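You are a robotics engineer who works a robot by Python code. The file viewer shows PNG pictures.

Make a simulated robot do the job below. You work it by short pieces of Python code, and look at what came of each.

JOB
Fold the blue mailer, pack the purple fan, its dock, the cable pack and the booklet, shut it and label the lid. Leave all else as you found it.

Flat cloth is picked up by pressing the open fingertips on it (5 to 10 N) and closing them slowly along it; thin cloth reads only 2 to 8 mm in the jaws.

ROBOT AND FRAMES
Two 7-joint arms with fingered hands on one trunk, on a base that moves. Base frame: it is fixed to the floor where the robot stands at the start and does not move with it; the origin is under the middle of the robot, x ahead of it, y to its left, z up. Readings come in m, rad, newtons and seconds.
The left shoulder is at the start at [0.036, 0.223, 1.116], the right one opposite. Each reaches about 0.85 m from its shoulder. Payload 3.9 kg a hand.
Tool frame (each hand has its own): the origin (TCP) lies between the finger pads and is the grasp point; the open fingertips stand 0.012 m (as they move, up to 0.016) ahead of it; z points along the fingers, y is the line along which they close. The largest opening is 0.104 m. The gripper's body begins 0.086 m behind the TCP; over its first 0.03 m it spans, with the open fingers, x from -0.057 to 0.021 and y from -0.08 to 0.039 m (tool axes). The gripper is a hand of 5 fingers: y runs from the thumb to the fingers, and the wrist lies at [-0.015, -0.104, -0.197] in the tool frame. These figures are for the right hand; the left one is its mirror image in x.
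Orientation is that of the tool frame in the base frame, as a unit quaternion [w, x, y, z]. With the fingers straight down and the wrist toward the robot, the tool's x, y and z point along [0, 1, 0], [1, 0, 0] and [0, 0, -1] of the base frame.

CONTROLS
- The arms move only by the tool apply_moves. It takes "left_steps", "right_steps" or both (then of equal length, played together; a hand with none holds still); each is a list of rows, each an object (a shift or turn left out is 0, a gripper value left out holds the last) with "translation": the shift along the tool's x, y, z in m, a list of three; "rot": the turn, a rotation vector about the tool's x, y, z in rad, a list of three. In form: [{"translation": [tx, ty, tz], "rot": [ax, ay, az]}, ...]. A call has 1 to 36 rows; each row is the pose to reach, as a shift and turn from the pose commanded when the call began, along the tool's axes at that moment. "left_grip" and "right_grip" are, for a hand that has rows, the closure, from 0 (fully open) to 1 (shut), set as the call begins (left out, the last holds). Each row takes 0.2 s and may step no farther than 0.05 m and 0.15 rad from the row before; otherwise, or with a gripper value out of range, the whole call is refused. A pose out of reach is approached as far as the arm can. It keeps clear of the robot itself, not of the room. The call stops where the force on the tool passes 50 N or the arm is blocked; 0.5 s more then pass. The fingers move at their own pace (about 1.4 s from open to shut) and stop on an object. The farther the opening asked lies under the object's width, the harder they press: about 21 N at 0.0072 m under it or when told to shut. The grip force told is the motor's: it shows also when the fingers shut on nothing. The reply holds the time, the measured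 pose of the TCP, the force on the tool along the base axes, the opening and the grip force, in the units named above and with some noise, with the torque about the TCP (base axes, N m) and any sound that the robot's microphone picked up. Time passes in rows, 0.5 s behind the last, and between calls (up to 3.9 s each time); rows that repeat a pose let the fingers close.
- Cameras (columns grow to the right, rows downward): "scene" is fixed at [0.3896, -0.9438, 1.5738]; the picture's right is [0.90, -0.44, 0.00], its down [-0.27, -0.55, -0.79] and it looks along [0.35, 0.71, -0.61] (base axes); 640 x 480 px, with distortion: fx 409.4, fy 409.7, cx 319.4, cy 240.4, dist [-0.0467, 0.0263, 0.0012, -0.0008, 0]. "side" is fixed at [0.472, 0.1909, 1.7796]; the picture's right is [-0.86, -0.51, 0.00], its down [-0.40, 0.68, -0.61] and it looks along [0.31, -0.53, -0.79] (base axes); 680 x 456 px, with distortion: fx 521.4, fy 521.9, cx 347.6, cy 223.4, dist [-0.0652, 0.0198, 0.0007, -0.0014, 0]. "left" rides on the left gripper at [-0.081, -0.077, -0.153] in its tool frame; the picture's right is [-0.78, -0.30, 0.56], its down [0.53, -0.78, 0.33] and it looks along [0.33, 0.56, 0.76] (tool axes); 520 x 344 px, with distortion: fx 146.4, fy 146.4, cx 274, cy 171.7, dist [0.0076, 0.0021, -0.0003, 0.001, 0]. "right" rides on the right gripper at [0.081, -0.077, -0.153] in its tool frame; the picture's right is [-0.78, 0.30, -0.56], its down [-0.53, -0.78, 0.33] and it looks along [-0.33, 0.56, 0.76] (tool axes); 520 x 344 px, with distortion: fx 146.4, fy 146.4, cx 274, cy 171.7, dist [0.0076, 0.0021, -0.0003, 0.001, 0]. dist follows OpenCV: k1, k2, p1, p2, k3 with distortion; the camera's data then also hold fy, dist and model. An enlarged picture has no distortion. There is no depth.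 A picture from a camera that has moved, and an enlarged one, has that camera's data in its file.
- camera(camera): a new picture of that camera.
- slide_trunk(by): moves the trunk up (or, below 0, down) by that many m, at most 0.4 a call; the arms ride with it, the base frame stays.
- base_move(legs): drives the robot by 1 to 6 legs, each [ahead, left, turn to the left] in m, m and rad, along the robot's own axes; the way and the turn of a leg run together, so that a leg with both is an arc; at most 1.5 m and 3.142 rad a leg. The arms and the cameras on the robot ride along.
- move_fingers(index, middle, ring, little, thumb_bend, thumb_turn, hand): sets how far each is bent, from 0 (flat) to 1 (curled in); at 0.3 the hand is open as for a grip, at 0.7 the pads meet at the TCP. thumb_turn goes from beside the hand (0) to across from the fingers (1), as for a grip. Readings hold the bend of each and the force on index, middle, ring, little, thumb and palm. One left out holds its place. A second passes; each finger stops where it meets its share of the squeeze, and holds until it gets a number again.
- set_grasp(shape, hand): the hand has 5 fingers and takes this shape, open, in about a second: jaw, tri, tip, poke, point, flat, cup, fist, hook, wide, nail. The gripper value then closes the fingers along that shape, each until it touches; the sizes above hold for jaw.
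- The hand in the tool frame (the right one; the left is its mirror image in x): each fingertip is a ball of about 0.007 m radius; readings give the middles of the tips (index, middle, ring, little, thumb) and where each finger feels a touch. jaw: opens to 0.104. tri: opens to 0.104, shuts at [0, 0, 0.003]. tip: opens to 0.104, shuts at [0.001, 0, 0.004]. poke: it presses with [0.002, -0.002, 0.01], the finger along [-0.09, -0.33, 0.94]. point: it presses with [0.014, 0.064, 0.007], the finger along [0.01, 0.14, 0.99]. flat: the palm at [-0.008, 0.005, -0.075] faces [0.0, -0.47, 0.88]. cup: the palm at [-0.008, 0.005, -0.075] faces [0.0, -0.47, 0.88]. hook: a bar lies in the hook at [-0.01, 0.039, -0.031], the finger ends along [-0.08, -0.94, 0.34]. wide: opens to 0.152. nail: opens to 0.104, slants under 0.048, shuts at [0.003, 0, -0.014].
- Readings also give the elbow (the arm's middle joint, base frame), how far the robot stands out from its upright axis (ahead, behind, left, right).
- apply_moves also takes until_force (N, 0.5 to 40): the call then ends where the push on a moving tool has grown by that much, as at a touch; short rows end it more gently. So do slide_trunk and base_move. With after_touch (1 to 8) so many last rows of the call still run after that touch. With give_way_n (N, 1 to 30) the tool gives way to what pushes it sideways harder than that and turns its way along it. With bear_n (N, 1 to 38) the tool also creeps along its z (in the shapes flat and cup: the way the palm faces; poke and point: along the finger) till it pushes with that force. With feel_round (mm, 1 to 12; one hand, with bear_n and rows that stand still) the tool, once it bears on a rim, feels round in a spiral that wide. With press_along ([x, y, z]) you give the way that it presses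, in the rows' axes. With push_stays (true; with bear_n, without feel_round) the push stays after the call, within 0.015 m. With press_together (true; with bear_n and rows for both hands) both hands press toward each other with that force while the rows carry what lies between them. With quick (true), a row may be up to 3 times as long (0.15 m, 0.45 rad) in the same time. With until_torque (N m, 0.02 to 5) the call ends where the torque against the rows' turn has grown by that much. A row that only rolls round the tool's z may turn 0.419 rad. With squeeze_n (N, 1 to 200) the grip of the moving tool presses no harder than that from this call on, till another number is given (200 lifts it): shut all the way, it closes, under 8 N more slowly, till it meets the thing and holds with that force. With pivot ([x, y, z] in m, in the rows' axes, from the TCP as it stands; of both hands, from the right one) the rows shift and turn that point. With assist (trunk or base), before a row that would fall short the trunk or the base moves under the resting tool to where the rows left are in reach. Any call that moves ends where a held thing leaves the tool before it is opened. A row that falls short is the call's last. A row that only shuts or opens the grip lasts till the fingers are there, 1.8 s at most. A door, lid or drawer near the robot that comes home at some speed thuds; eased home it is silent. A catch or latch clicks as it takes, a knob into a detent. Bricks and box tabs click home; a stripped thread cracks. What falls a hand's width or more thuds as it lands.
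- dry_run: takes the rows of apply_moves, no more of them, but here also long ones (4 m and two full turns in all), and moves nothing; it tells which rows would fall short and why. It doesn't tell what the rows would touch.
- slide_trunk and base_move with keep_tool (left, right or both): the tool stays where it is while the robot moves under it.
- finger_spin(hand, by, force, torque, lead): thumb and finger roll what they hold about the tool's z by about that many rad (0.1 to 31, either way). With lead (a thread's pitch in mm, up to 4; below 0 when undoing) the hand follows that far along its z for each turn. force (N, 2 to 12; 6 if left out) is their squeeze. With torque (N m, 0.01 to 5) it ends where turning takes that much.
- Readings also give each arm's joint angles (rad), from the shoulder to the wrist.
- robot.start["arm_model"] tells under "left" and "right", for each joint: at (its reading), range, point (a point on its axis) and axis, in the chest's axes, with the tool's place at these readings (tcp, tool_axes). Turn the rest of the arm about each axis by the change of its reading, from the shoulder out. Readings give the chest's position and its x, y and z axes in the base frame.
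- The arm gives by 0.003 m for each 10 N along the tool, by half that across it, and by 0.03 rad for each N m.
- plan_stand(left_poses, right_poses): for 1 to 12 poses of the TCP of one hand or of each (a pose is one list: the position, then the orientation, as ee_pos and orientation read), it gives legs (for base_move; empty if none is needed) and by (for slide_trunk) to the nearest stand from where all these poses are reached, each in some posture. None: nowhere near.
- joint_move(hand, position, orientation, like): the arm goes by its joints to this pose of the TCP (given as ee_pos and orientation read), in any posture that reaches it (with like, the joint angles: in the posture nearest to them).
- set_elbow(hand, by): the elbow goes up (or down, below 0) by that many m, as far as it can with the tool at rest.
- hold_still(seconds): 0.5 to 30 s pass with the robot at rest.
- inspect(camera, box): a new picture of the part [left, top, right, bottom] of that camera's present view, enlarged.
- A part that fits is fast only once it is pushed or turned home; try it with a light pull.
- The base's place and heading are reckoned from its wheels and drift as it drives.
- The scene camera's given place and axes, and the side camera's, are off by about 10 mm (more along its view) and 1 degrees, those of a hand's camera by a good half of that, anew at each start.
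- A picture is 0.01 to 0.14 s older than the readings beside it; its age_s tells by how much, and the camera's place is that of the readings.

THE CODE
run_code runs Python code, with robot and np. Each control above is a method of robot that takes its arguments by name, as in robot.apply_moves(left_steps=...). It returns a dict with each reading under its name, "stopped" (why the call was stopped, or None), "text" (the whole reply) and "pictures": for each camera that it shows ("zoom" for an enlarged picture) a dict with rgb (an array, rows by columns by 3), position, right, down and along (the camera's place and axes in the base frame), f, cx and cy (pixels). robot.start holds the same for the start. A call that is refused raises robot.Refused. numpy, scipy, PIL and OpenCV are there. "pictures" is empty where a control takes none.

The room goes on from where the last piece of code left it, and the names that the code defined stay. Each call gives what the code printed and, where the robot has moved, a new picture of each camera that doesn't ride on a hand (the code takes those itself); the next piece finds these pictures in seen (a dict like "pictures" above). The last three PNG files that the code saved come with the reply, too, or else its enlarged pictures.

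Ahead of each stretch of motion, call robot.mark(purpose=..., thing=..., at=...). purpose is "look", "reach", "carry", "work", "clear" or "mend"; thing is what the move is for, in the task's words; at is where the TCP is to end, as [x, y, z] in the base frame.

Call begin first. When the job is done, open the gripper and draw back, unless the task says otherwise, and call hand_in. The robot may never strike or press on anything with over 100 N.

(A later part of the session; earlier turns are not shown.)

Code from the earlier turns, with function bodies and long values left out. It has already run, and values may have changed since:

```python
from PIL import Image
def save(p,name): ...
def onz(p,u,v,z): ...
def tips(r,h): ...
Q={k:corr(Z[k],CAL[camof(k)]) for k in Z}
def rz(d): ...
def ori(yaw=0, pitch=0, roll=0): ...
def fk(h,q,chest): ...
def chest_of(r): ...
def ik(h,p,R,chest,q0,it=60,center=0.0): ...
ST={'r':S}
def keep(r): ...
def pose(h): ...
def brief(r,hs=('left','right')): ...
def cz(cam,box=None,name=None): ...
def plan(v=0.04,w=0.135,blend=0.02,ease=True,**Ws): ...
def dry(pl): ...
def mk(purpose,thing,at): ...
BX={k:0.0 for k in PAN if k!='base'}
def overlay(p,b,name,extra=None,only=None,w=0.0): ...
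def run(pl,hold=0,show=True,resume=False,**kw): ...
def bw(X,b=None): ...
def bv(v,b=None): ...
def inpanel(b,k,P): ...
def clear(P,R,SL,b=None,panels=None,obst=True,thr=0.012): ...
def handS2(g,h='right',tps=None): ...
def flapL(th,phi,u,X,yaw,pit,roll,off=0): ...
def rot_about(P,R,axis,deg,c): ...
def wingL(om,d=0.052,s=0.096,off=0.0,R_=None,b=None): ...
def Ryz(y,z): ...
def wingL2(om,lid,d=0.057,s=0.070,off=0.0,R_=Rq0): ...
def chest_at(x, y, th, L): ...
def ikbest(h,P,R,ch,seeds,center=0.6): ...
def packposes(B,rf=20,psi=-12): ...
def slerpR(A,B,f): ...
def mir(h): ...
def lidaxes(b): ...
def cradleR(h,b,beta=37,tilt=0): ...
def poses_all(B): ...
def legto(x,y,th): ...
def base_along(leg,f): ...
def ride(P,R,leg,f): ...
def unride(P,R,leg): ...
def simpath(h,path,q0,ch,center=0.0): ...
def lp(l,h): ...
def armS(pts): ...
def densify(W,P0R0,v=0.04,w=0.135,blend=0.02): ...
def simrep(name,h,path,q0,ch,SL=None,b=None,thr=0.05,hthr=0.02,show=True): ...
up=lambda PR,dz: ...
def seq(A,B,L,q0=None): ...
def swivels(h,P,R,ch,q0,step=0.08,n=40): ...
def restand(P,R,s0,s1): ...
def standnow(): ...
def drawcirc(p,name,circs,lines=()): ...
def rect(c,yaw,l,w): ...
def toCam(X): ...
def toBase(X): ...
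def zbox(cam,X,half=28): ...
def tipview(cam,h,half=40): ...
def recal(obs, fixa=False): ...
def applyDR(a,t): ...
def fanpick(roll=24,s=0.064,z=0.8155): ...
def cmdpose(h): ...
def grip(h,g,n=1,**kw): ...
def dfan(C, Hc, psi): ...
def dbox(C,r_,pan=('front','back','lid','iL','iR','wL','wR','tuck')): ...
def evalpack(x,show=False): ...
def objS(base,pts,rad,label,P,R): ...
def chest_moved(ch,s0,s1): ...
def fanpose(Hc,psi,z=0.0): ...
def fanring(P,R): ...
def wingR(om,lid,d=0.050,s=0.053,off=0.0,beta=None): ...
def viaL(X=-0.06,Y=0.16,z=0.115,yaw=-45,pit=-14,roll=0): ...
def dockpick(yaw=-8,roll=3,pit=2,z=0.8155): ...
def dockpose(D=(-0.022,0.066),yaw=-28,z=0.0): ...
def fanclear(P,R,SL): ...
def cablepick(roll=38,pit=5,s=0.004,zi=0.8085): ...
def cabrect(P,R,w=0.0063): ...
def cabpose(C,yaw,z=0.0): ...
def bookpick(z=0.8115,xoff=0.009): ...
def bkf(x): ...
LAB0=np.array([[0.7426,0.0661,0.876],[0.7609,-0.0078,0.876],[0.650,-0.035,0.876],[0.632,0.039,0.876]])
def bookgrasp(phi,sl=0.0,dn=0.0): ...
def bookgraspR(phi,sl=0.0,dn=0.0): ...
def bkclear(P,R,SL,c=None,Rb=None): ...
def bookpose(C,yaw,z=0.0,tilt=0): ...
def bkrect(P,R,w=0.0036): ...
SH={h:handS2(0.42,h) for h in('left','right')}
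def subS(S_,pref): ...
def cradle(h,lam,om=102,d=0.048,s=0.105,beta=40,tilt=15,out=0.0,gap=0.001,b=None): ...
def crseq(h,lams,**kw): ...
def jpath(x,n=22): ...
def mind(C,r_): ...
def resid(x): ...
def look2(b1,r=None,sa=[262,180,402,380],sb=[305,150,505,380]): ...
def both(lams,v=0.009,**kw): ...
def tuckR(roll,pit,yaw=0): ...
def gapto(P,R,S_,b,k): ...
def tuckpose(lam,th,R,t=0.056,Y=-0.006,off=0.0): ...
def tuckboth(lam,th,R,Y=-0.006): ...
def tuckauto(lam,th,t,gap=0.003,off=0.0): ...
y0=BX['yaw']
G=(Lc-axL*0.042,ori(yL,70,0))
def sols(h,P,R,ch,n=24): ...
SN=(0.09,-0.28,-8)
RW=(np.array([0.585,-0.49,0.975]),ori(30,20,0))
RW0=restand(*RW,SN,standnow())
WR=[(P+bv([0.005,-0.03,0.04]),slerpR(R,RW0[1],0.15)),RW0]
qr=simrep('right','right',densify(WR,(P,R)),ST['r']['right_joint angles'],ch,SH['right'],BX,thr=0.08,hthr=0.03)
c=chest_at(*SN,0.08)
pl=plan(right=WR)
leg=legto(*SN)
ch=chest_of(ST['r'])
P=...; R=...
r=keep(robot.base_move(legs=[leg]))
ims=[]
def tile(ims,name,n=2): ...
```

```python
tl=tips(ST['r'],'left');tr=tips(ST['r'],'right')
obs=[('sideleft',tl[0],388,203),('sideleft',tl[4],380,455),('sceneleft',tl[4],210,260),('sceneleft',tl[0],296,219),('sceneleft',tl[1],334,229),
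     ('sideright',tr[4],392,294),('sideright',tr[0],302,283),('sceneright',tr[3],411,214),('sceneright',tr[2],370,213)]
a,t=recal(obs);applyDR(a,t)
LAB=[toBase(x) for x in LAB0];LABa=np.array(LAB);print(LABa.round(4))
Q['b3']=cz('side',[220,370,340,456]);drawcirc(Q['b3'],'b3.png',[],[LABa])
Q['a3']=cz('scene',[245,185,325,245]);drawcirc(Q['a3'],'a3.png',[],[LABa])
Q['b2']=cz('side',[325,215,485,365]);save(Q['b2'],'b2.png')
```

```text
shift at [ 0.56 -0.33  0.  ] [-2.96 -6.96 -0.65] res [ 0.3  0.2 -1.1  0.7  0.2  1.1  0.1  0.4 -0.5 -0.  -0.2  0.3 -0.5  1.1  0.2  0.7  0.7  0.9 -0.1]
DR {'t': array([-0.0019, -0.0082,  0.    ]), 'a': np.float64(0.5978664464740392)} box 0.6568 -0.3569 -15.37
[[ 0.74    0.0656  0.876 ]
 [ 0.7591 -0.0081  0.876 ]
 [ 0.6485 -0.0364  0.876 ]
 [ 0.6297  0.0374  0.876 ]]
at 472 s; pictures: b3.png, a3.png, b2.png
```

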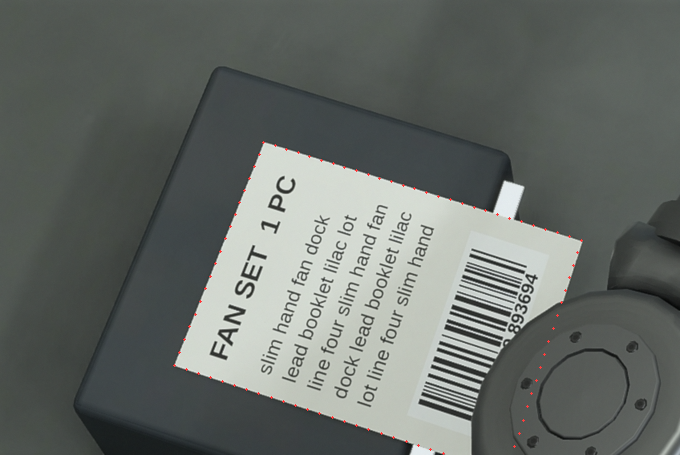

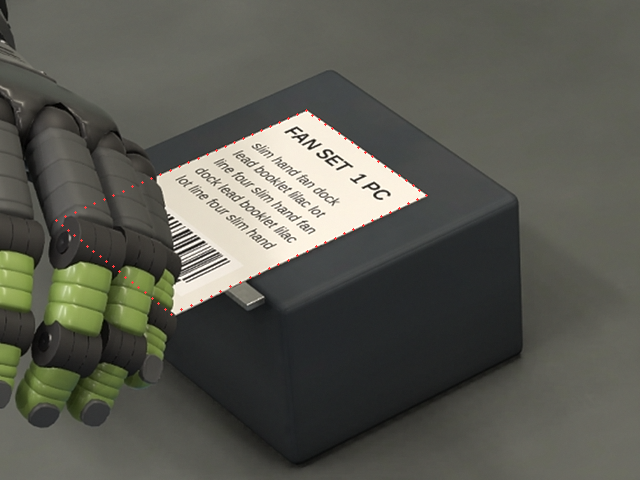

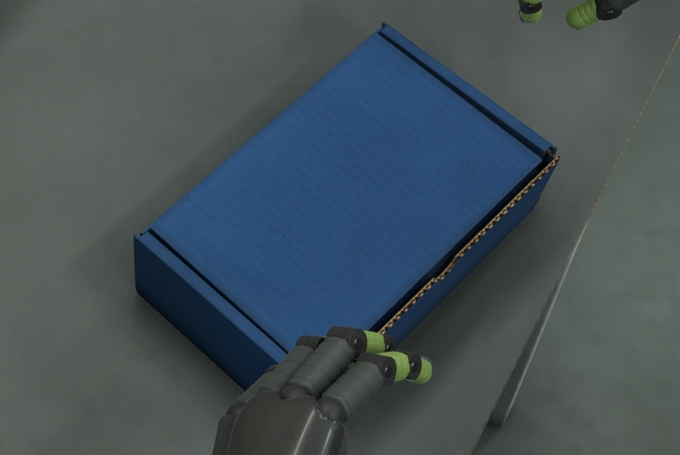

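```python
Lc=LABa.mean(0);axL=(LABa[0]+LABa[1]-LABa[2]-LABa[3]);axL/=np.linalg.norm(axL);yL=np.degrees(np.arctan2(axL[1],axL[0]));ayL=np.cross([0,0,1],axL)
for nm,u,v,z in (('bar near',524,186,0.875),('bar far',503,181,0.875),('disp front',513,165,0.870)):
    X=onz(Q['b3'],u,v,z)-Lc;print(nm,round(X@axL+0.057,4),round(X@ayL,4))
y0=BX['yaw']
lidc=np.array([onz(Q['b2'],u,v,z) for u,v,z in ((378,32,0.881),(150,228,0.881),(541,163,0.878),(312,381,0.878))]);print(inpanel(BX,'base',lidc).round(4))
G=(Lc-axL*(0.057-0.013),ori(yL,70,0));pre=(G[0]-axL*0.04+[0,0,0.002],G[1])
A=pose('left');ch=chest_of(ST['r']);SO=handS2(0.62,'left')
mid=(np.array([0.572,-0.095,0.908]),slerpR(A[1],G[1],0.66))
WL=[mid,pre]
q2=simrep('swing','left',densify(WL,A),ST['r']['left_joint angles'],ch,SO,BX,thr=0.1,hthr=0.045)
print(clear(*G,SO,thr=0.045))
pl=plan(left=WL);dry(pl)
```

```text
bar near 0.0243 -0.0499
bar far 0.0317 -0.0494
disp front 0.0311 -0.0571
[[ 0.0739 -0.1154  0.0792]
 [ 0.0682  0.1173  0.0792]
 [-0.0777 -0.1133  0.0762]
 [-0.0802  0.1181  0.0762]]
  swing 16 err 0.000 margin 0.45 j4 wd 0.36-0.47 q [-0.   0.7 -0.6  1.7  1.6  1.1 -1.1] el [0.17 0.14 0.94] {'label': ('f1', 20), 'wally': ('upper', 49), 'table': ('thumb', 43)}
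[('disp', 'thumb', 18), ('label', 'f1', 16), ('table', 'wrist', 32)]
17 rows: every row is in reach
left fingertips at the last pose, as now bent (base frame): [[0.63, -0.008, 0.912], [0.626, 0.009, 0.912], [0.619, 0.023, 0.913], [0.603, 0.035, 0.92], [0.603, -0.008, 0.842]]
at 472 s; pictures: scene, side
```

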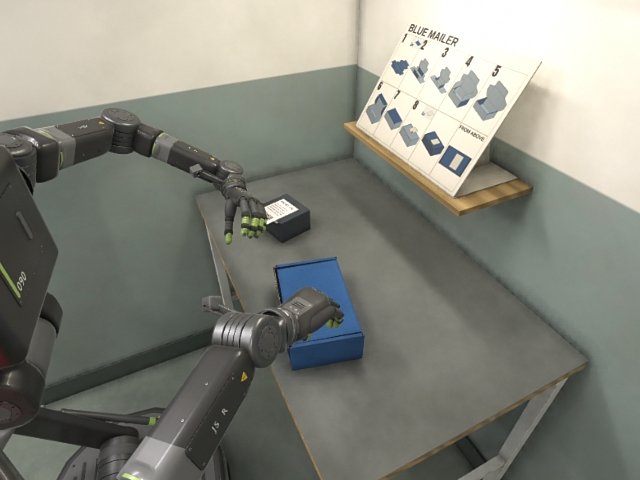

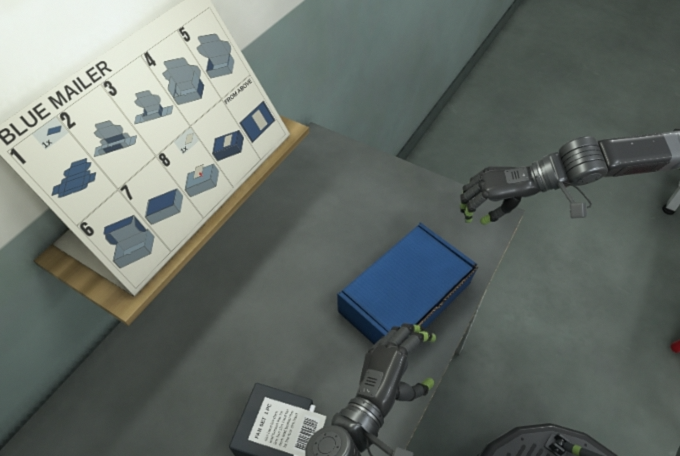

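```python
G=(Lc-axL*(0.057-0.012),ori(yL,70,0))
mk('reach','label',G[0])
r=run(pl,left_grip=0.62)
ims=[]
for cam in ('side','scene'):
    p,im=tipview(cam,'left',45);Q[cam+'left']=p;ims.append(im)
Q['l2']=cz('left',[150,70,390,270]);overlay(Q['l2'],BX,'l2.png',only=['lid'],extra=np.r_[tips(r,'left'),LABa])
tile(ims,'tv.png')
```

```text
t 475.4 stopped: None
  left pos [0.614, -0.0052, 0.8773] F [0.5, 0.7, 0.0] T [0.0, -0.02, 0.0] w 0.0391 g 0.0 ff [0.0, 0.0, 0.0, 0.0, 0.1, 0.1] q [0.0, 0.72, -0.63, 1.74, 1.66, 1.15, -1.11]
  right pos [0.5831, -0.4994, 0.972] F [-0.2, 0.8, -0.6] T [-0.03, 0.03, -0.04] w 0.0211 g 0.1 ff [0.0, 0.0, 0.1, 0.0, 0.0, 0.0] q [1.11, 0.96, -1.21, 1.92, 0.99, -0.66, 0.38]
   left joints allow a turn about the tool's z of [1.745, -2.967]
  err left [ 1.1  1.  -0.7] mm [ 0.3  0.1 -0. ] deg
side left [[338.0, 335.0], [326.0, 386.0], [315.0, 436.0], [338.0, 489.0], [394.0, 411.0]] mm/px 0.33
scene left [[356.0, 244.0], [337.0, 232.0], [317.0, 217.0], [281.0, 203.0], [329.0, 331.0]] mm/px 0.53
680 480
at 475 s; pictures: scene, side, l2.png, tv.png
```

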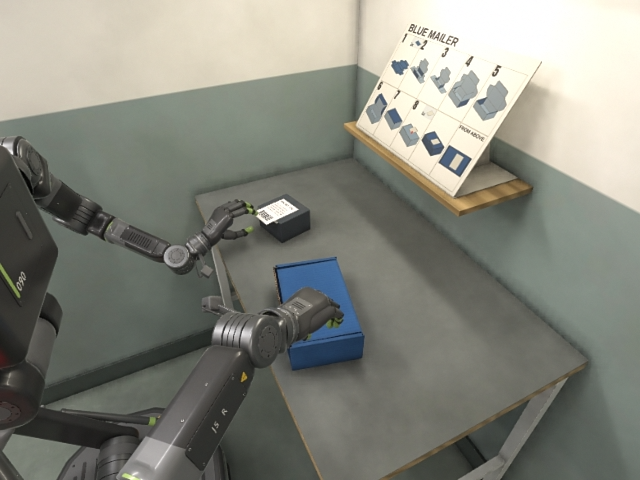

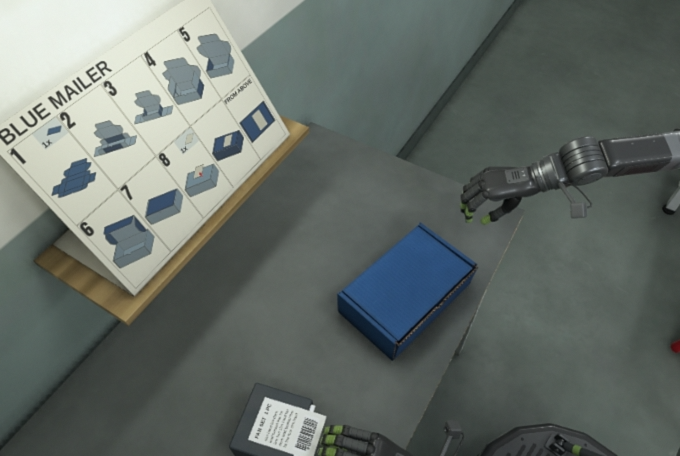

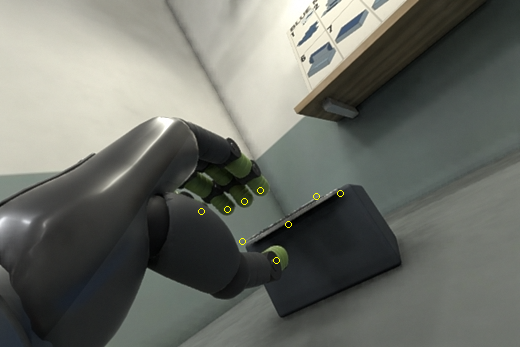

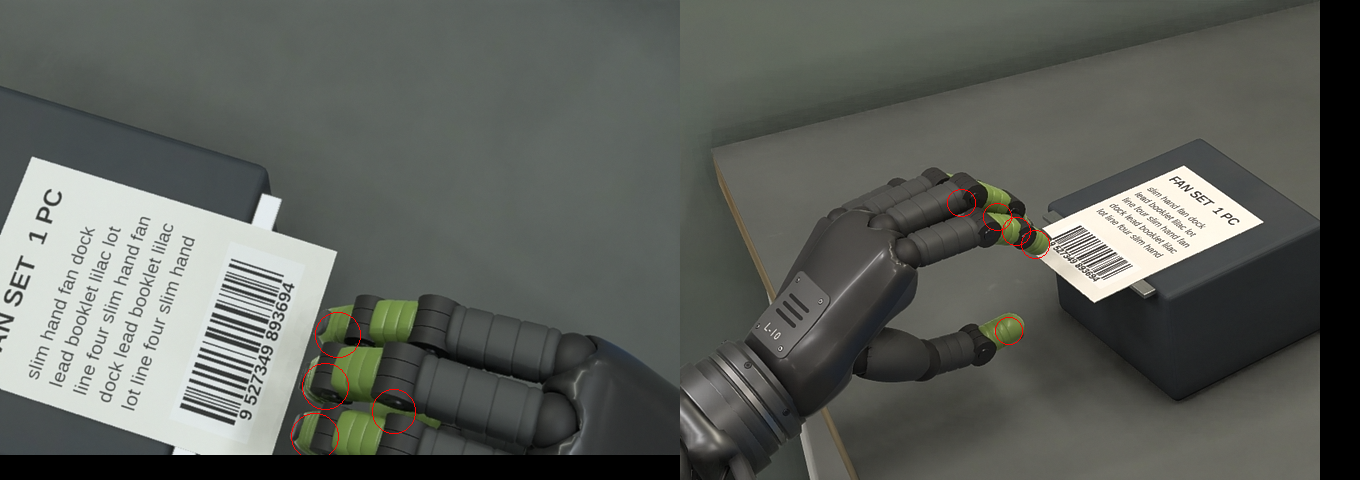

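```python
G=(Lc-axL*(0.057-0.012)+[0,0,0.001],ori(yL,70,0))
pl=plan(left=[G],v=0.014)
r=run(pl,left_grip=0.76)
print((tips(r,'left')-Lc)@np.c_[axL,ayL,[0,0,1]]*1000+[57,0,0])
r=grip('left',1.0,n=5,squeeze_n=10)
print((tips(r,'left')-Lc)@np.c_[axL,ayL,[0,0,1]]*1000+[57,0,0])
Q['a3']=cz('scene',[230,180,330,255]);drawcirc(Q['a3'],'a3.png',[],[LABa])
Q['l2']=cz('left',[220,130,360,240],'l2.png')
```

```text
t 477.2 stopped: None
  left pos [0.6511, 0.0035, 0.8767] F [-0.2, 0.0, 0.5] T [-0.01, 0.02, -0.03] w 0.0263 g 0.0 ff [0.1, 0.1, 0.1, 0.1, 0.0, 0.0] q [0.1, 0.7, -0.64, 1.62, 1.68, 1.09, -1.05]
  right pos [0.5831, -0.4993, 0.972] F [-0.8, -0.4, -1.0] T [0.01, 0.01, 0.03] w 0.0211 g 0.1 ff [0.0, 0.0, 0.1, 0.0, 0.0, 0.0] q [1.11, 0.96, -1.21, 1.92, 0.99, -0.66, 0.38]
   left joints allow a turn about the tool's z of [1.745, -3.142]
  err left [ 0.4  0.  -0.3] mm [-0.4 -0.3 -0. ] deg
[[ 23.1858  -5.7213  18.0044]
 [ 23.0855  11.3758  17.5841]
 [ 19.5988  27.0832  18.3973]
 [  8.9737  43.4361  24.7589]
 [  8.4328   0.1852 -18.5009]]
t 479.4 stopped: None
  left pos [0.6511, 0.0031, 0.8787] F [-0.2, -0.1, 3.6] T [0.0, -0.1, 0.0] w 0.0001 g 10.2 ff [11.3, 2.3, 0.1, 0.1, 9.0, 0.0] q [0.1, 0.7, -0.64, 1.62, 1.68, 1.1, -1.05]
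   left_mean force [0.11, -0.15, 1.61]
   left_touch [[-0.006, -0.0007, 0.0048], [0.0107, -0.0006, 0.0062], None, None, [-0.0004, -0.0043, -0.0035]]
   right_mean force [-0.09, 0.0, -0.01]
   left joints allow a turn about the tool's z of [1.745, -3.142]
[[16.9925 -6.9223  4.2454]
 [17.6634 10.8814  4.4123]
 [13.1169 26.8817  7.2052]
 [ 2.0511 42.65    8.4054]
 [12.4238 -0.4005 -6.6978]]
at 479 s; pictures: scene, side, a3.png, l2.png
```

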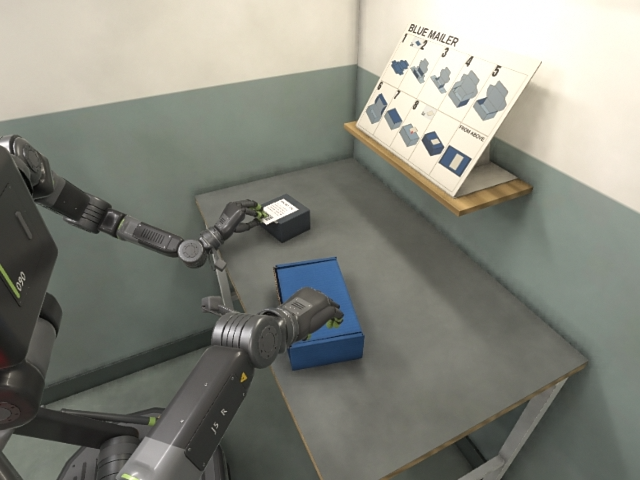

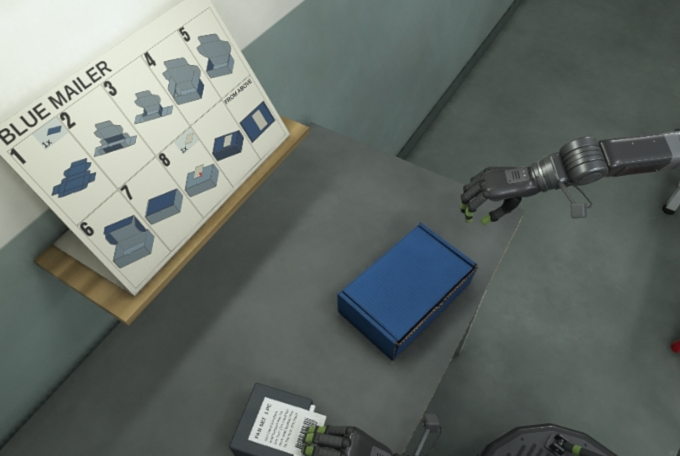

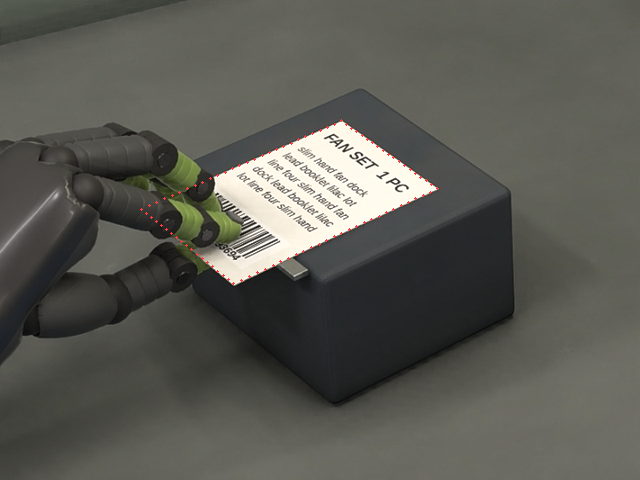

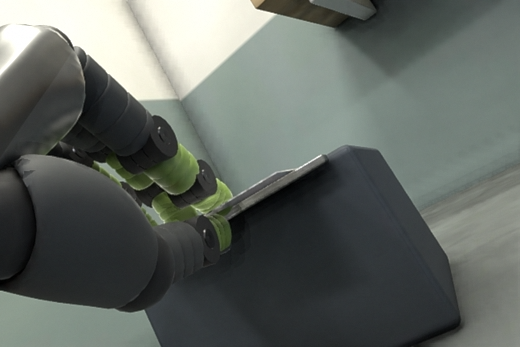

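```python
P,R=pose('left')
mk('carry','label',bw([-0.046,0,0.105]))
W=[(P-axL*a+[0,0,b],R) for a,b in ((0.002,0.001),(0.006,0.004),(0.011,0.008),(0.016,0.013),(0.021,0.019),(0.025,0.025))]
r=run({'left':W},until_force=9)
print((tips(r,'left')-Lc)@np.c_[axL,ayL,[0,0,1]]*1000+[57,0,0])
Q['a3']=cz('scene',[230,175,330,250]);drawcirc(Q['a3'],'a3.png',[],[LABa])
Q['l2']=cz('left',[220,120,380,240],'l2.png')
Q['b3']=cz('side',[220,360,370,456]);drawcirc(Q['b3'],'b3.png',[],[LABa])
```

```text
STOP stopped in row 4 (left hand): the force on the tool changed by as much as was asked; the commanded pose now lies on the row's line, as far along as the tool got
t 480.7 stopped: stopped in row 4 (left hand): the force on the tool changed by as much as was asked; the commanded pose now lies on the row's line, as far along as the tool got
  left pos [0.6474, 0.0026, 0.8831] F [-1.2, -0.2, 1.0] T [-0.01, -0.04, -0.02] w 0.0001 g 10.3 ff [7.1, 2.4, 0.2, 0.0, 8.9, 0.0] q [0.09, 0.71, -0.63, 1.66, 1.69, 1.09, -1.08]
  right pos [0.5828, -0.4993, 0.9721] F [-0.9, 0.4, -1.0] T [0.01, 0.01, 0.02] w 0.0211 g 0.0 ff [0.1, 0.1, 0.1, 0.0, 0.0, 0.0] q [1.11, 0.96, -1.21, 1.92, 0.99, -0.66, 0.38]
   left_touch [[-0.006, -0.0029, 0.0044], [0.0128, -0.002, 0.0056], None, None, [0.0002, -0.0031, 0.0021]]
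   left joints allow a turn about the tool's z of [1.745, -2.967]
   stopped in row 4 (left hand) the force on the tool changed by as much as was asked; the commanded pose now lies on the row's line, as far along as the tool got
  err left [ 20.5   5.7 -20.6] mm [-0.   0.3 -0.2] deg
[[12.9206 -5.5104  7.3544]
 [13.1785 11.3969  8.883 ]
 [ 7.9691 27.2026 10.5979]
 [-1.4949 43.1092 12.9033]
 [ 8.6688  0.0435 -2.2983]]
at 481 s; pictures: scene, side, a3.png, l2.png, b3.png
```

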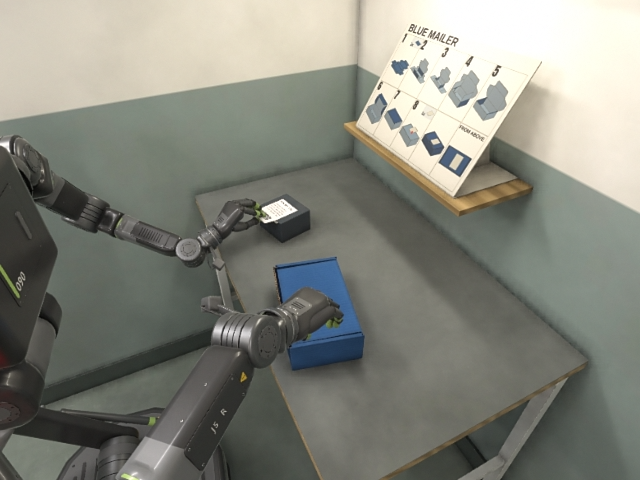

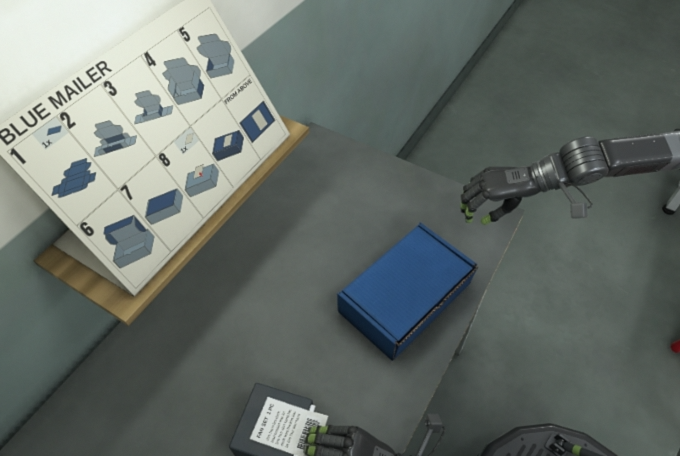

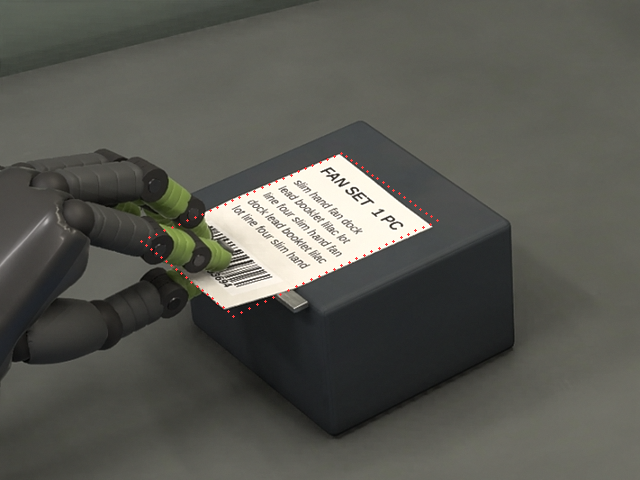

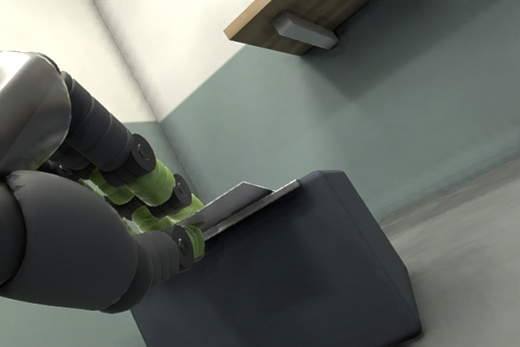

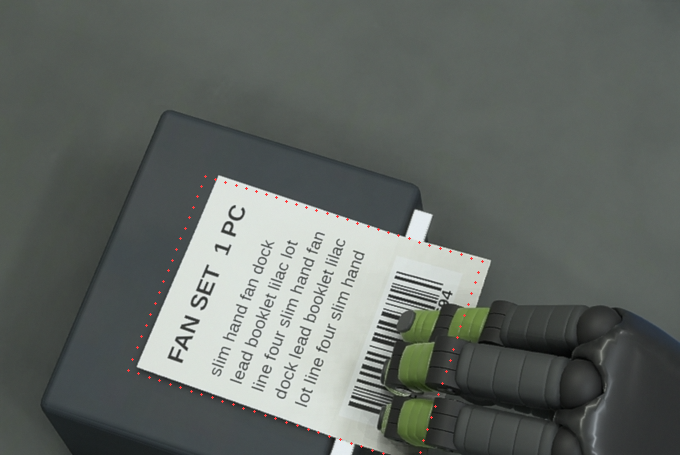

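```python
P,R=pose('left')
W=[(P-axL*0.010+[0,0,0.02],R),(P-axL*0.025-ayL*0.01+[0,0,0.062],R)]
pl=plan(left=W,v=0.016)
r=run(pl,resume=True)
Q['a3']=cz('scene',[225,160,325,235],'a3.png')
Q['l2']=cz('left',[220,110,400,250],'l2.png')
Q['b3']=cz('side',[230,360,380,456],'b3.png')
```

```text
t 482.3 stopped: None
  left pos [0.6239, -0.0142, 0.9456] F [-0.2, -0.1, 0.2] T [0.04, 0.01, -0.04] w 0.0001 g 10.1 ff [5.7, 2.6, 0.0, 0.1, 9.1, 0.0] q [0.03, 0.76, -0.56, 1.93, 1.82, 1.11, -1.32]
  right pos [0.583, -0.4993, 0.972] F [-0.1, 0.1, 0.0] T [-0.03, 0.0, -0.01] w 0.0211 g 0.1 ff [0.1, 0.1, 0.1, 0.0, 0.0, 0.0] q [1.11, 0.96, -1.21, 1.92, 0.99, -0.66, 0.38]
   left_touch [[-0.0052, -0.0028, 0.0042], [0.0125, -0.0017, 0.0027], None, None, [0.0002, -0.0025, 0.0035]]
   left joints allow a turn about the tool's z of [1.571, -2.443]
  err left [-1.8 -0.9  0.5] mm [0.1 0.  0.1] deg
at 482 s; pictures: scene, side, a3.png, l2.png, b3.png
```

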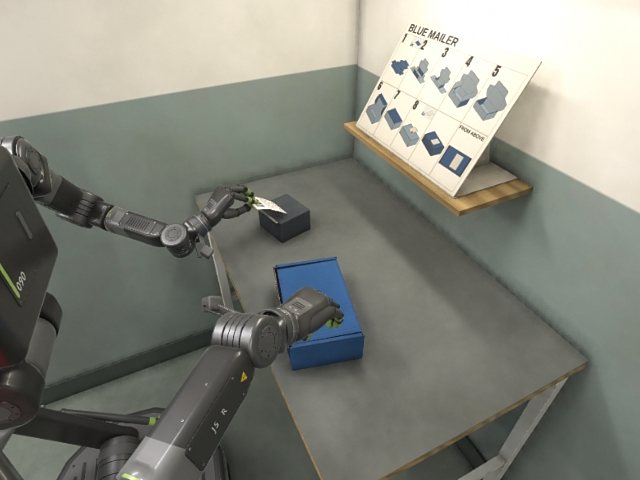

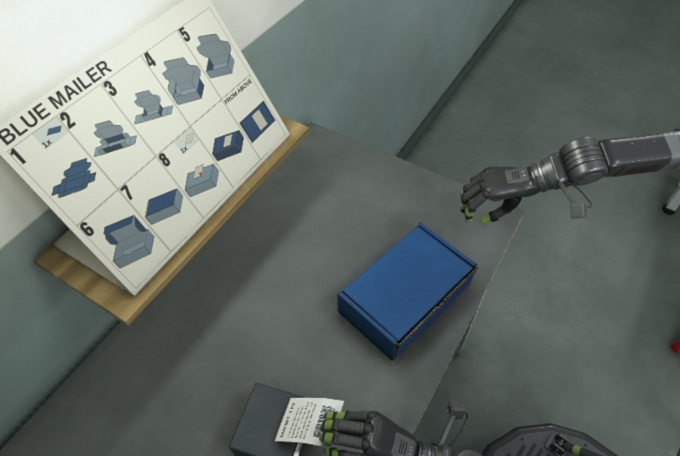

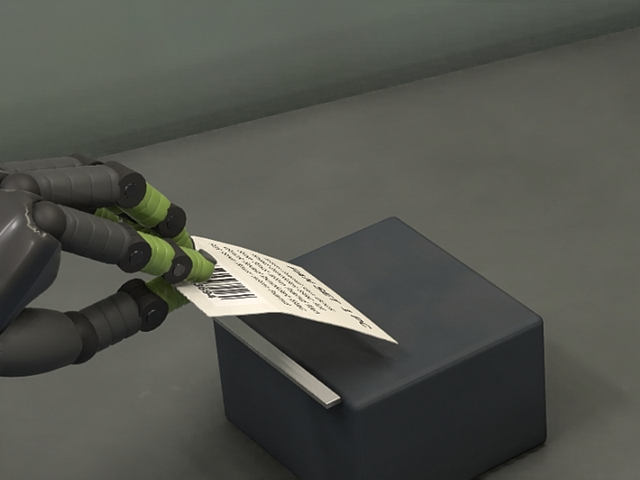

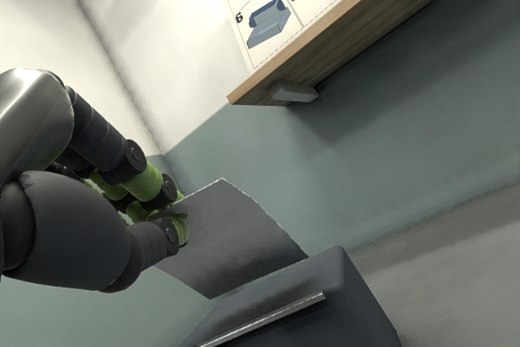

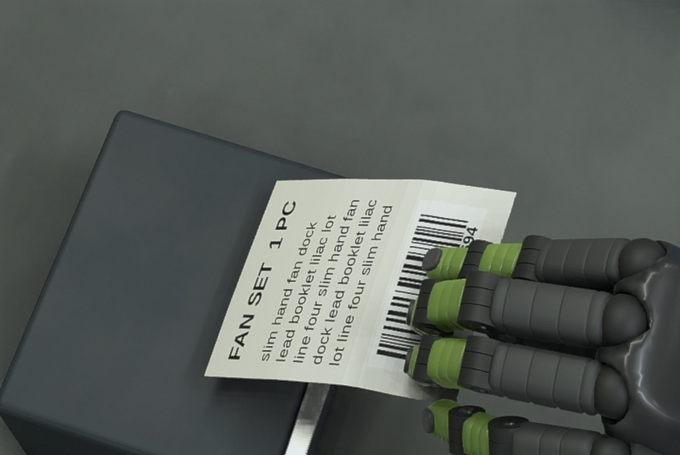

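```python
def tri(obs):
    A=np.zeros((3,3));b=np.zeros(3);Rs=[]
    for k,u,v in obs:
        p=Q[k];d=p['along']+p['right']*(u-p['cx'])/p['f']+p['down']*(v-p['cy'])/p['f'];d/=np.linalg.norm(d);M=np.eye(3)-np.outer(d,d);A+=M;b+=M@p['position'];Rs.append((M,p['position']))
    X=np.linalg.solve(A,b);return X,[round(float(np.linalg.norm(M@(X-o)))*1000,1) for M,o in Rs]
P,R=pose('left');B=np.c_[axL,ayL,[0,0,1]]
pts={}
for nm,o in (('farR',[('a3',398,344),('b3',276,181),('l2',308,257)]),('farL',[('b3',204,376),('l2',211,300)]),('nearR',[('a3',210,316),('b3',516,192),('l2',222,178)]),('j1R',[('a3',276,313),('b3',423,180),('l2',255,205)])):
    X,e=tri(o);pts[nm]=X;print(nm,X.round(4),e,((X-P)@B*1000).round(1))
print(np.linalg.norm(pts['farR']-pts['farL']),np.linalg.norm(pts['j1R']-pts['nearR']),np.linalg.norm(pts['j1R']-pts['farR']))
print(((tips(ST['r'],'left')-P)@B*1000).round(1))
```

```text
farR [ 0.7159 -0.0279  0.8872] [0.6, 0.6, 0.7] [ 85.8 -36.1 -58.4]
farL [0.6973 0.0452 0.8897] [1.1, 1.1] [ 85.8  39.3 -55.9]
nearR [ 0.6236 -0.055   0.9463] [0.4, 0.6, 0.7] [-10.5 -39.4   0.7]
j1R [ 0.6567 -0.0448  0.9311] [1.6, 0.9, 1.2] [ 24.2 -37.8 -14.5]
0.07544151683300206 0.03783433458855186 0.07569488725415635
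[[  4.4  -5.5   0.2]
 [  4.6  11.4   1.8]
 [ -0.7  27.2   3.6]
 [-10.1  43.1   5.9]
 [  0.1   0.1  -8.4]]
at 482 s; pictures: none, as the robot has not moved
```

```python
ch=chest_of(ST['r']);SC=handS2(1.0,'left');SRp=handS2(0.72,'right')
RP=ori(y0,70,0);XT,YT=-0.004,0.0017
H1=(bw([XT+0.057-0.086,YT-0.001,0.078+0.057+0.016]),RP)
P,R=pose('left')
WL=[(P+np.array([-0.003,-0.06,0.028]),slerpR(R,RP,0.18)),(H1[0]+bv([-0.002,0.07,0.02]),slerpR(R,RP,0.85)),H1]
ql=simrep('carry','left',densify(WL,(P,R)),ST['r']['left_joint angles'],ch,SC,BX,thr=0.08,hthr=0.03)
LF=(bw([XT+0.057-0.0986,YT,0.102]),RP)
simrep('down','left',densify([LF],H1,v=0.01),ql,ch,SC,BX,thr=0.08,hthr=0.03)
def full(h,PR,SL,q):
    q,e=ik(h,*PR,ch,q);A_=armS(fk(h,q,ch)[2]);C=np.r_[PR[0]+SL[0][:,:3]@PR[1].T,A_[0][:,:3]];return (np.c_[C,np.r_[SL[0][:,3],A_[0][:,3]]],np.r_[SL[1],A_[1]])
def hh2(a,b):
    d=np.linalg.norm(a[0][:,None,:3]-b[0][None,:,:3],axis=2)-a[0][:,3][:,None]-b[0][:,3][None];i,j=np.unravel_index(d.argmin(),d.shape);return str(a[1][i]),str(b[1][j]),int(d.min()*1000)
qr=np.array(ST['r']['right_joint angles'])
print('wait',hh2(full('left',H1,SC,ql),full('right',pose('right'),SRp,qr)))
for yw in (55,70,85):
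  for pit in (0,5):
    Rr=ori(y0+yw,pit,0);F_=(bw([XT+0.038,YT,0.079+0.012]),Rr);N_=(bw([XT-0.045,YT,0.077+0.012]),Rr)
    q=simrep('far %d %d'%(yw,pit),'right',densify([up(F_,0.05),F_],pose('right')),qr,ch,None,BX,thr=0.08)
    print('    ',hh2(full('left',LF,SC,ql),full('right',F_,SRp,q)))
    simrep('  near','right',densify([N_],F_),q,ch,None,BX,thr=0.08)
pl=plan(left=WL,v=0.035);dry(pl)
```

```text
carry 9 err 0.000 margin 0.50 j4 wd 0.37-0.45 q [ 0.4  0.3 -1.   1.7  1.7  0.8 -1.5] el [ 0.27 -0.01  0.9 ] {}
  down 6 err 0.000 margin 0.67 j2 wd 0.45-0.47 q [ 0.3  0.3 -1.   1.6  1.6  0.9 -1.3] el [ 0.26 -0.    0.9 ] {'front': ('thumb', 2), 'lid': ('thumb', 3), 'tuck': ('thumb', 3), 'table': ('wj', 77)}
wait ('f0', 'f0', 110)
  far 55 0 6 err 0.000 margin 0.66 j2 wd 0.42-0.56 q [ 1.3  0.3 -1.4  1.1  1.3 -0.9 -0.1] el [ 0.37 -0.61  1.11] {}
     ('f0', 'thumb', 40)
    near 3 err 0.000 margin 0.72 j2 wd 0.49-0.54 q [ 1.2  0.4 -1.4  1.5  1.1 -0.9  0.3] el [ 0.34 -0.65  1.1 ] {}
  far 55 5 6 err 0.000 margin 0.70 j4 wd 0.42-0.55 q [ 1.2  0.3 -1.4  1.2  1.3 -0.8 -0. ] el [ 0.36 -0.62  1.1 ] {}
     ('f0', 'thumb', 39)
    near 3 err 0.000 margin 0.77 j2 wd 0.48-0.53 q [ 1.2  0.4 -1.4  1.6  1.  -0.8  0.3] el [ 0.33 -0.66  1.09] {}
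  far 70 0 6 err 0.000 margin 0.61 j2 wd 0.43-0.58 q [ 1.3  0.2 -1.4  0.9  1.6 -0.9 -0.5] el [ 0.37 -0.59  1.11] {}
     ('f0', 'thumb', 48)
    near 3 err 0.000 margin 0.69 j2 wd 0.51-0.56 q [ 1.3  0.4 -1.5  1.4  1.4 -0.9 -0.1] el [ 0.35 -0.65  1.11] {}
  far 70 5 6 err 0.000 margin 0.66 j2 wd 0.43-0.57 q [ 1.3  0.3 -1.3  1.   1.6 -0.9 -0.6] el [ 0.36 -0.61  1.1 ] {}
     ('f0', 'thumb', 48)
    near 3 err 0.000 margin 0.74 j2 wd 0.50-0.55 q [ 1.2  0.4 -1.4  1.4  1.4 -0.8 -0.2] el [ 0.34 -0.66  1.1 ] {}
  far 85 0 7 err 0.000 margin 0.51 j2 wd 0.43-0.61 q [ 1.3  0.1 -1.3  0.7  1.8 -1.1 -1. ] el [ 0.38 -0.56  1.12] {}
     ('f0', 'thumb', 56)
    near 3 err 0.000 margin 0.62 j2 wd 0.53-0.58 q [ 1.3  0.4 -1.4  1.3  1.6 -1.  -0.6] el [ 0.35 -0.64  1.11] {}
  far 85 5 7 err 0.000 margin 0.56 j2 wd 0.43-0.60 q [ 1.3  0.2 -1.3  0.7  1.8 -1.  -1. ] el [ 0.38 -0.58  1.11] {}
     ('f0', 'thumb', 57)
    near 3 err 0.000 margin 0.66 j2 wd 0.53-0.58 q [ 1.2  0.4 -1.4  1.3  1.7 -0.9 -0.6] el [ 0.34 -0.65  1.1 ] {}
12 rows: every row is in reach
left fingertips at the last pose, as now bent (base frame): [[0.628, -0.354, 0.954], [0.633, -0.338, 0.955], [0.633, -0.321, 0.956], [0.627, -0.303, 0.959], [0.626, -0.347, 0.945]]
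at 482 s; pictures: scene, side
```

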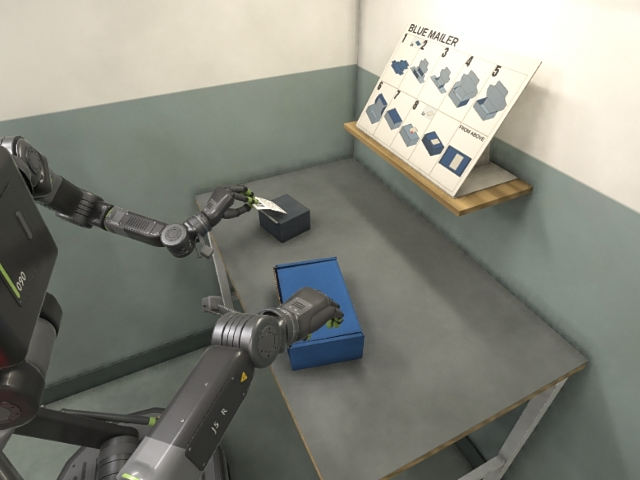

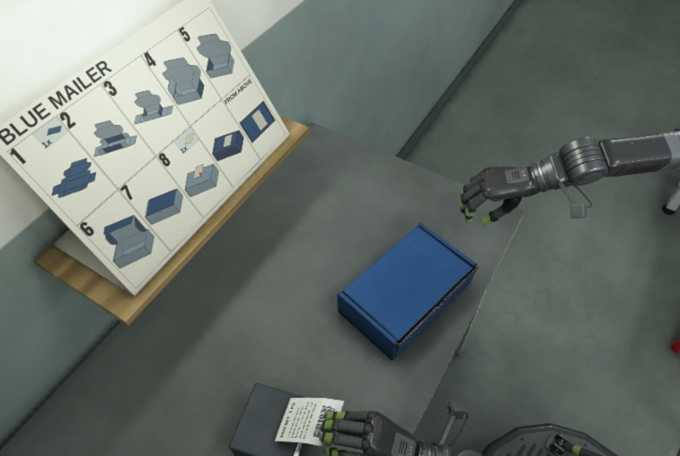

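```python
mk('carry','label',LF[0])
r=run(pl,resume=True)
TG=rect(bw([XT,YT,0.0775]),y0,0.114,0.076)
Q['b2']=cz('side',[325,215,485,365]);drawcirc(Q['b2'],'b2.png',[],[TG])
Q['l2']=cz('left',[220,110,420,280]);drawcirc(Q['l2'],'l2.png',[],[TG])
Q['r2']=cz('right',[60,60,300,260]);drawcirc(Q['r2'],'r2.png',[],[TG])
```

```text
t 485.9 stopped: None
  left pos [0.6249, -0.3483, 0.9559] F [0.0, -0.1, -0.5] T [0.03, 0.01, 0.03] w 0.0001 g 9.9 ff [6.0, 2.5, 0.0, 0.0, 8.5, 0.0] q [0.39, 0.28, -0.96, 1.7, 1.73, 0.84, -1.45]
  right pos [0.5825, -0.4998, 0.9707] F [0.2, 0.2, -0.4] T [-0.01, 0.02, -0.01] w 0.0211 g 0.0 ff [0.0, 0.0, 0.0, 0.0, 0.0, 0.0] q [1.11, 0.96, -1.21, 1.92, 0.99, -0.66, 0.38]
   left_touch [[-0.0059, -0.0024, 0.004], [0.0108, -0.0021, 0.0034], None, None, [-0.0002, -0.0025, 0.003]]
   left joints allow a turn about the tool's z of [2.094, -1.047]
  err left [-0.2 -0.8  3.1] mm [ 0.1 -0.3 -0.2] deg
at 486 s; pictures: scene, side, b2.png, l2.png, r2.png
```

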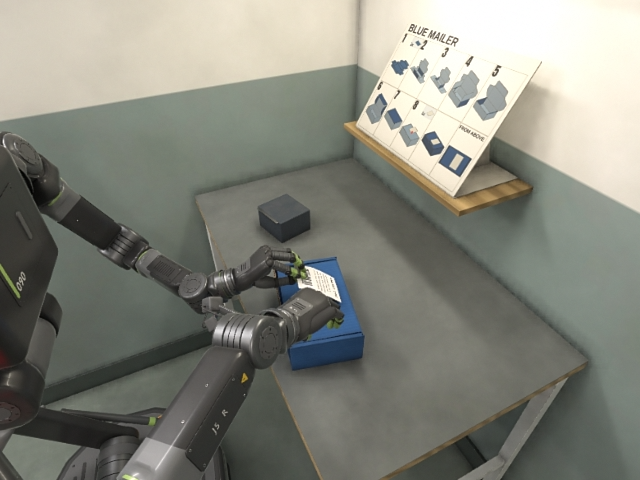

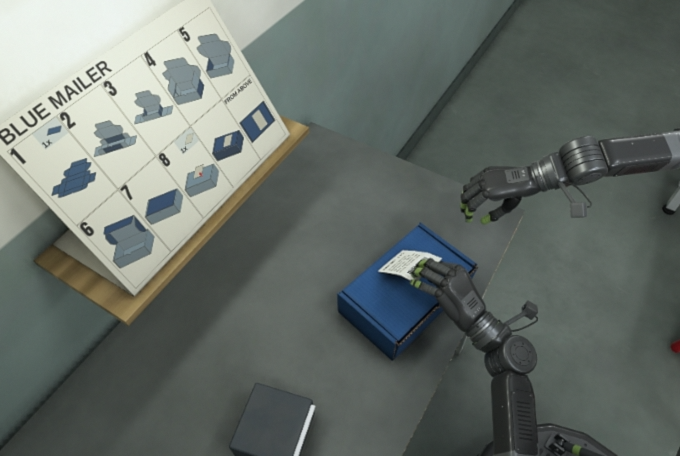

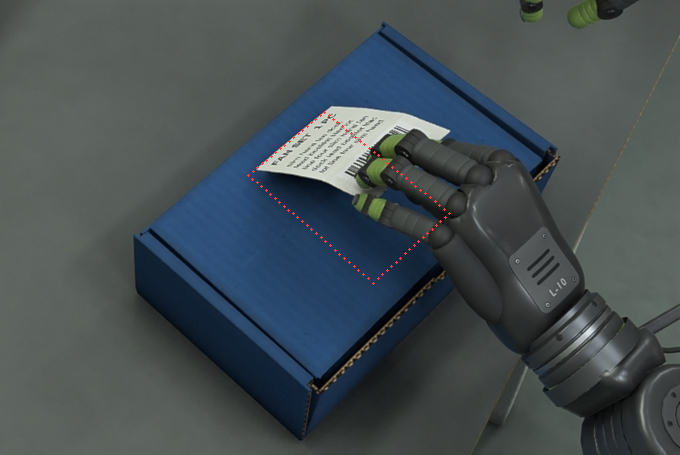

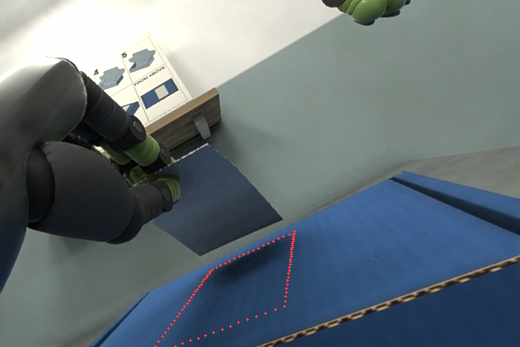

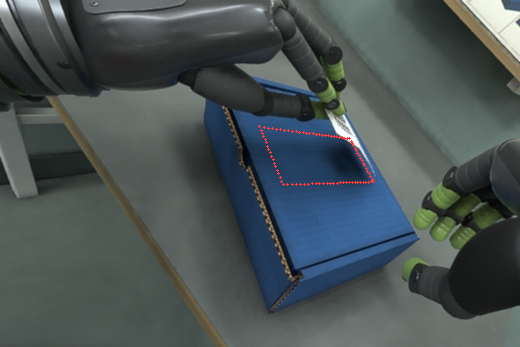

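```python
Q['a2']=cz('scene',[270,240,370,315],'a2.png')
for nm,o in (('farR',[('b2',331,107),('l2',283,220),('r2',371,167)]),('farL',[('b2',257,169),('l2',200,256)]),('nearR',[('b2',451,129),('l2',207,144)]),
             ('lidBR',[('b2',378,32),('l2',390,179),('r2',414,231)]),('lidBL',[('b2',150,228),('l2',150,291)]),('lidFR',[('b2',541,163),('r2',297,268)])):
    X,e=tri(o);pts[nm]=X;print(nm,(inpanel(BX,'base',X)[0]*1000).round(1),e)
print('TCP',(inpanel(BX,'base',pose('left')[0])[0]*1000).round(1))
Q['b4']=cz('side',[365,235,445,295],'b4.png')
```

```text
farR [ 43.8 -31.5  93.5] [2.5, 5.2, 5.7]
farL [45.7 39.9 92.5] [0.6, 0.6]
nearR [-44.7 -39.3 155.7] [1.1, 1.1]
lidBR [  74.4 -115.2   78.6] [0.6, 1.5, 1.0]
lidBL [ 68.1 117.5  79.5] [0.0, 0.0]
lidFR [ -74.8 -117.1   71.4] [1.6, 1.6]
TCP [-33.   -0.1 154.1]
at 486 s; pictures: a2.png, b4.png
```

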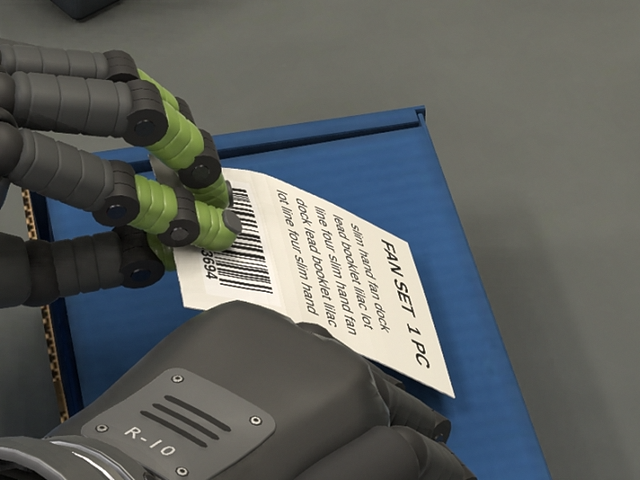

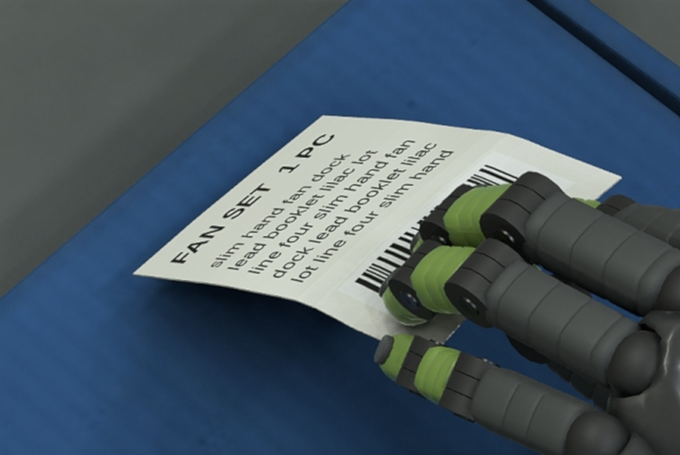

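```python
for nm,o in (('farR',[('b4',323,115),('a2',454,398)]),('farR',[('b4',323,115),('a2',454,398),('l2',283,220)]),('farL',[('b4',133,274),('a2',409,242)]),('farL',[('b4',133,274),('a2',409,242),('l2',200,256)]),
             ('nearR',[('b4',622,177),('a2',183,307)]),('j1R',[('b4',508,133),('l2',240,172)]),('j1L',[('b4',300,304),('a2',266,174)]),
             ('lidBL',[('b2',150,228),('a2',425,125)])):
    X,e=tri(o);pts[nm]=X;print(nm,(inpanel(BX,'base',X)[0]*1000).round(1),e)
print(((tips(ST['r'],'left')-pose('left')[0])@rz(y0)*1000).round(1))
```

```text
farR [ 47.5 -36.2  90.5] [0.0, 0.0]
farR [ 47.5 -35.6  89.8] [0.9, 0.2, 1.0]
farL [46.8 39.9 92.7] [0.5, 0.5]
farL [46.7 40.3 92.3] [0.6, 0.6, 0.7]
nearR [-45.  -39.5 155.7] [0.1, 0.1]
j1R [ -9.3 -39.3 135.6] [1.6, 1.6]
j1L [ -6.6  37.7 137.4] [1.2, 1.2]
lidBL [ 69.1 117.2  78.9] [0.8, 0.8]
[[ 4.3 -5.5  0.2]
 [ 4.6 11.4  1.9]
 [-0.5 27.2  3.7]
 [-9.9 43.1  6.1]
 [-0.6  0.  -8. ]]
at 486 s; pictures: none, as the robot has not moved
```

```python
def arc(d):
    t2,t3=np.radians(37-2*d),np.radians(40-3*d)
    return (bw([0.0535-0.0212-0.038*(np.cos(t2)+np.cos(t3)),0.0012,0.0783+0.0168+0.038*(np.sin(t2)+np.sin(t3))]),RP)
WLd=[(arc(0)[0]+[0,0,0.004],RP)]+[arc(d) for d in (0,2,4,6,8,10,12.5)]
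for w in WLd: print((inpanel(BX,'base',w[0])[0]*1000).round(1))
Rr=ori(y0+62,0,0)
HR=(bw([0.034,-0.012,0.128]),Rr)
WRr=[(bw([0.025,-0.075,0.165]),slerpR(pose('right')[1],Rr,0.7)),HR]
pl=plan(left=WLd,right=WRr,v=0.022,blend=0.003)
n=len(pl['left']);print(n)
ql=np.array(ST['r']['left_joint angles']);qr=np.array(ST['r']['right_joint angles'])
print([hh2(full('left',a,SC,ql),full('right',b,SRp,qr))[2] for a,b in zip(pl['left'],pl['right'])])
print([(inpanel(BX,'base',b[0])[0]*1000).round(0).tolist() for b in pl['right']])
print([(inpanel(BX,'base',b[0])[0]*1000).round(0).tolist() for b in pl['left']])
dry(pl)
```

```text
[-27.2   1.2 146.4]
[-27.2   1.2 142.4]
[-31.1   1.2 137. ]
[-34.5   1.2 131.4]
[-37.4   1.2 125.4]
[-39.7   1.2 119.2]
[-41.5   1.2 112.8]
[-42.8   1.2 104.7]
10
[103, 91, 78, 71, 69, 67, 62, 60, 54, 52]
[[-28.0, -150.0, 169.0], [-18.0, -136.0, 168.0], [-7.0, -119.0, 167.0], [5.0, -103.0, 166.0], [17.0, -86.0, 166.0], [26.0, -69.0, 162.0], [28.0, -52.0, 151.0], [31.0, -35.0, 141.0], [33.0, -20.0, 133.0], [34.0, -12.0, 128.0]]
[[-31.0, 0.0, 152.0], [-28.0, 1.0, 147.0], [-28.0, 1.0, 141.0], [-32.0, 1.0, 136.0], [-35.0, 1.0, 130.0], [-38.0, 1.0, 125.0], [-40.0, 1.0, 119.0], [-41.0, 1.0, 113.0], [-42.0, 1.0, 107.0], [-43.0, 1.0, 105.0]]
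10 rows: every row is in reach
left fingertips at the last pose, as now bent (base frame): [[0.618, -0.351, 0.907], [0.623, -0.335, 0.908], [0.623, -0.318, 0.91], [0.617, -0.3, 0.912], [0.615, -0.344, 0.898]]
right fingertips at the last pose, as now bent (base frame): [[0.695, -0.361, 0.925], [0.706, -0.373, 0.925], [0.719, -0.383, 0.929], [0.732, -0.391, 0.941], [0.674, -0.391, 0.926]]
at 486 s; pictures: scene, side
```

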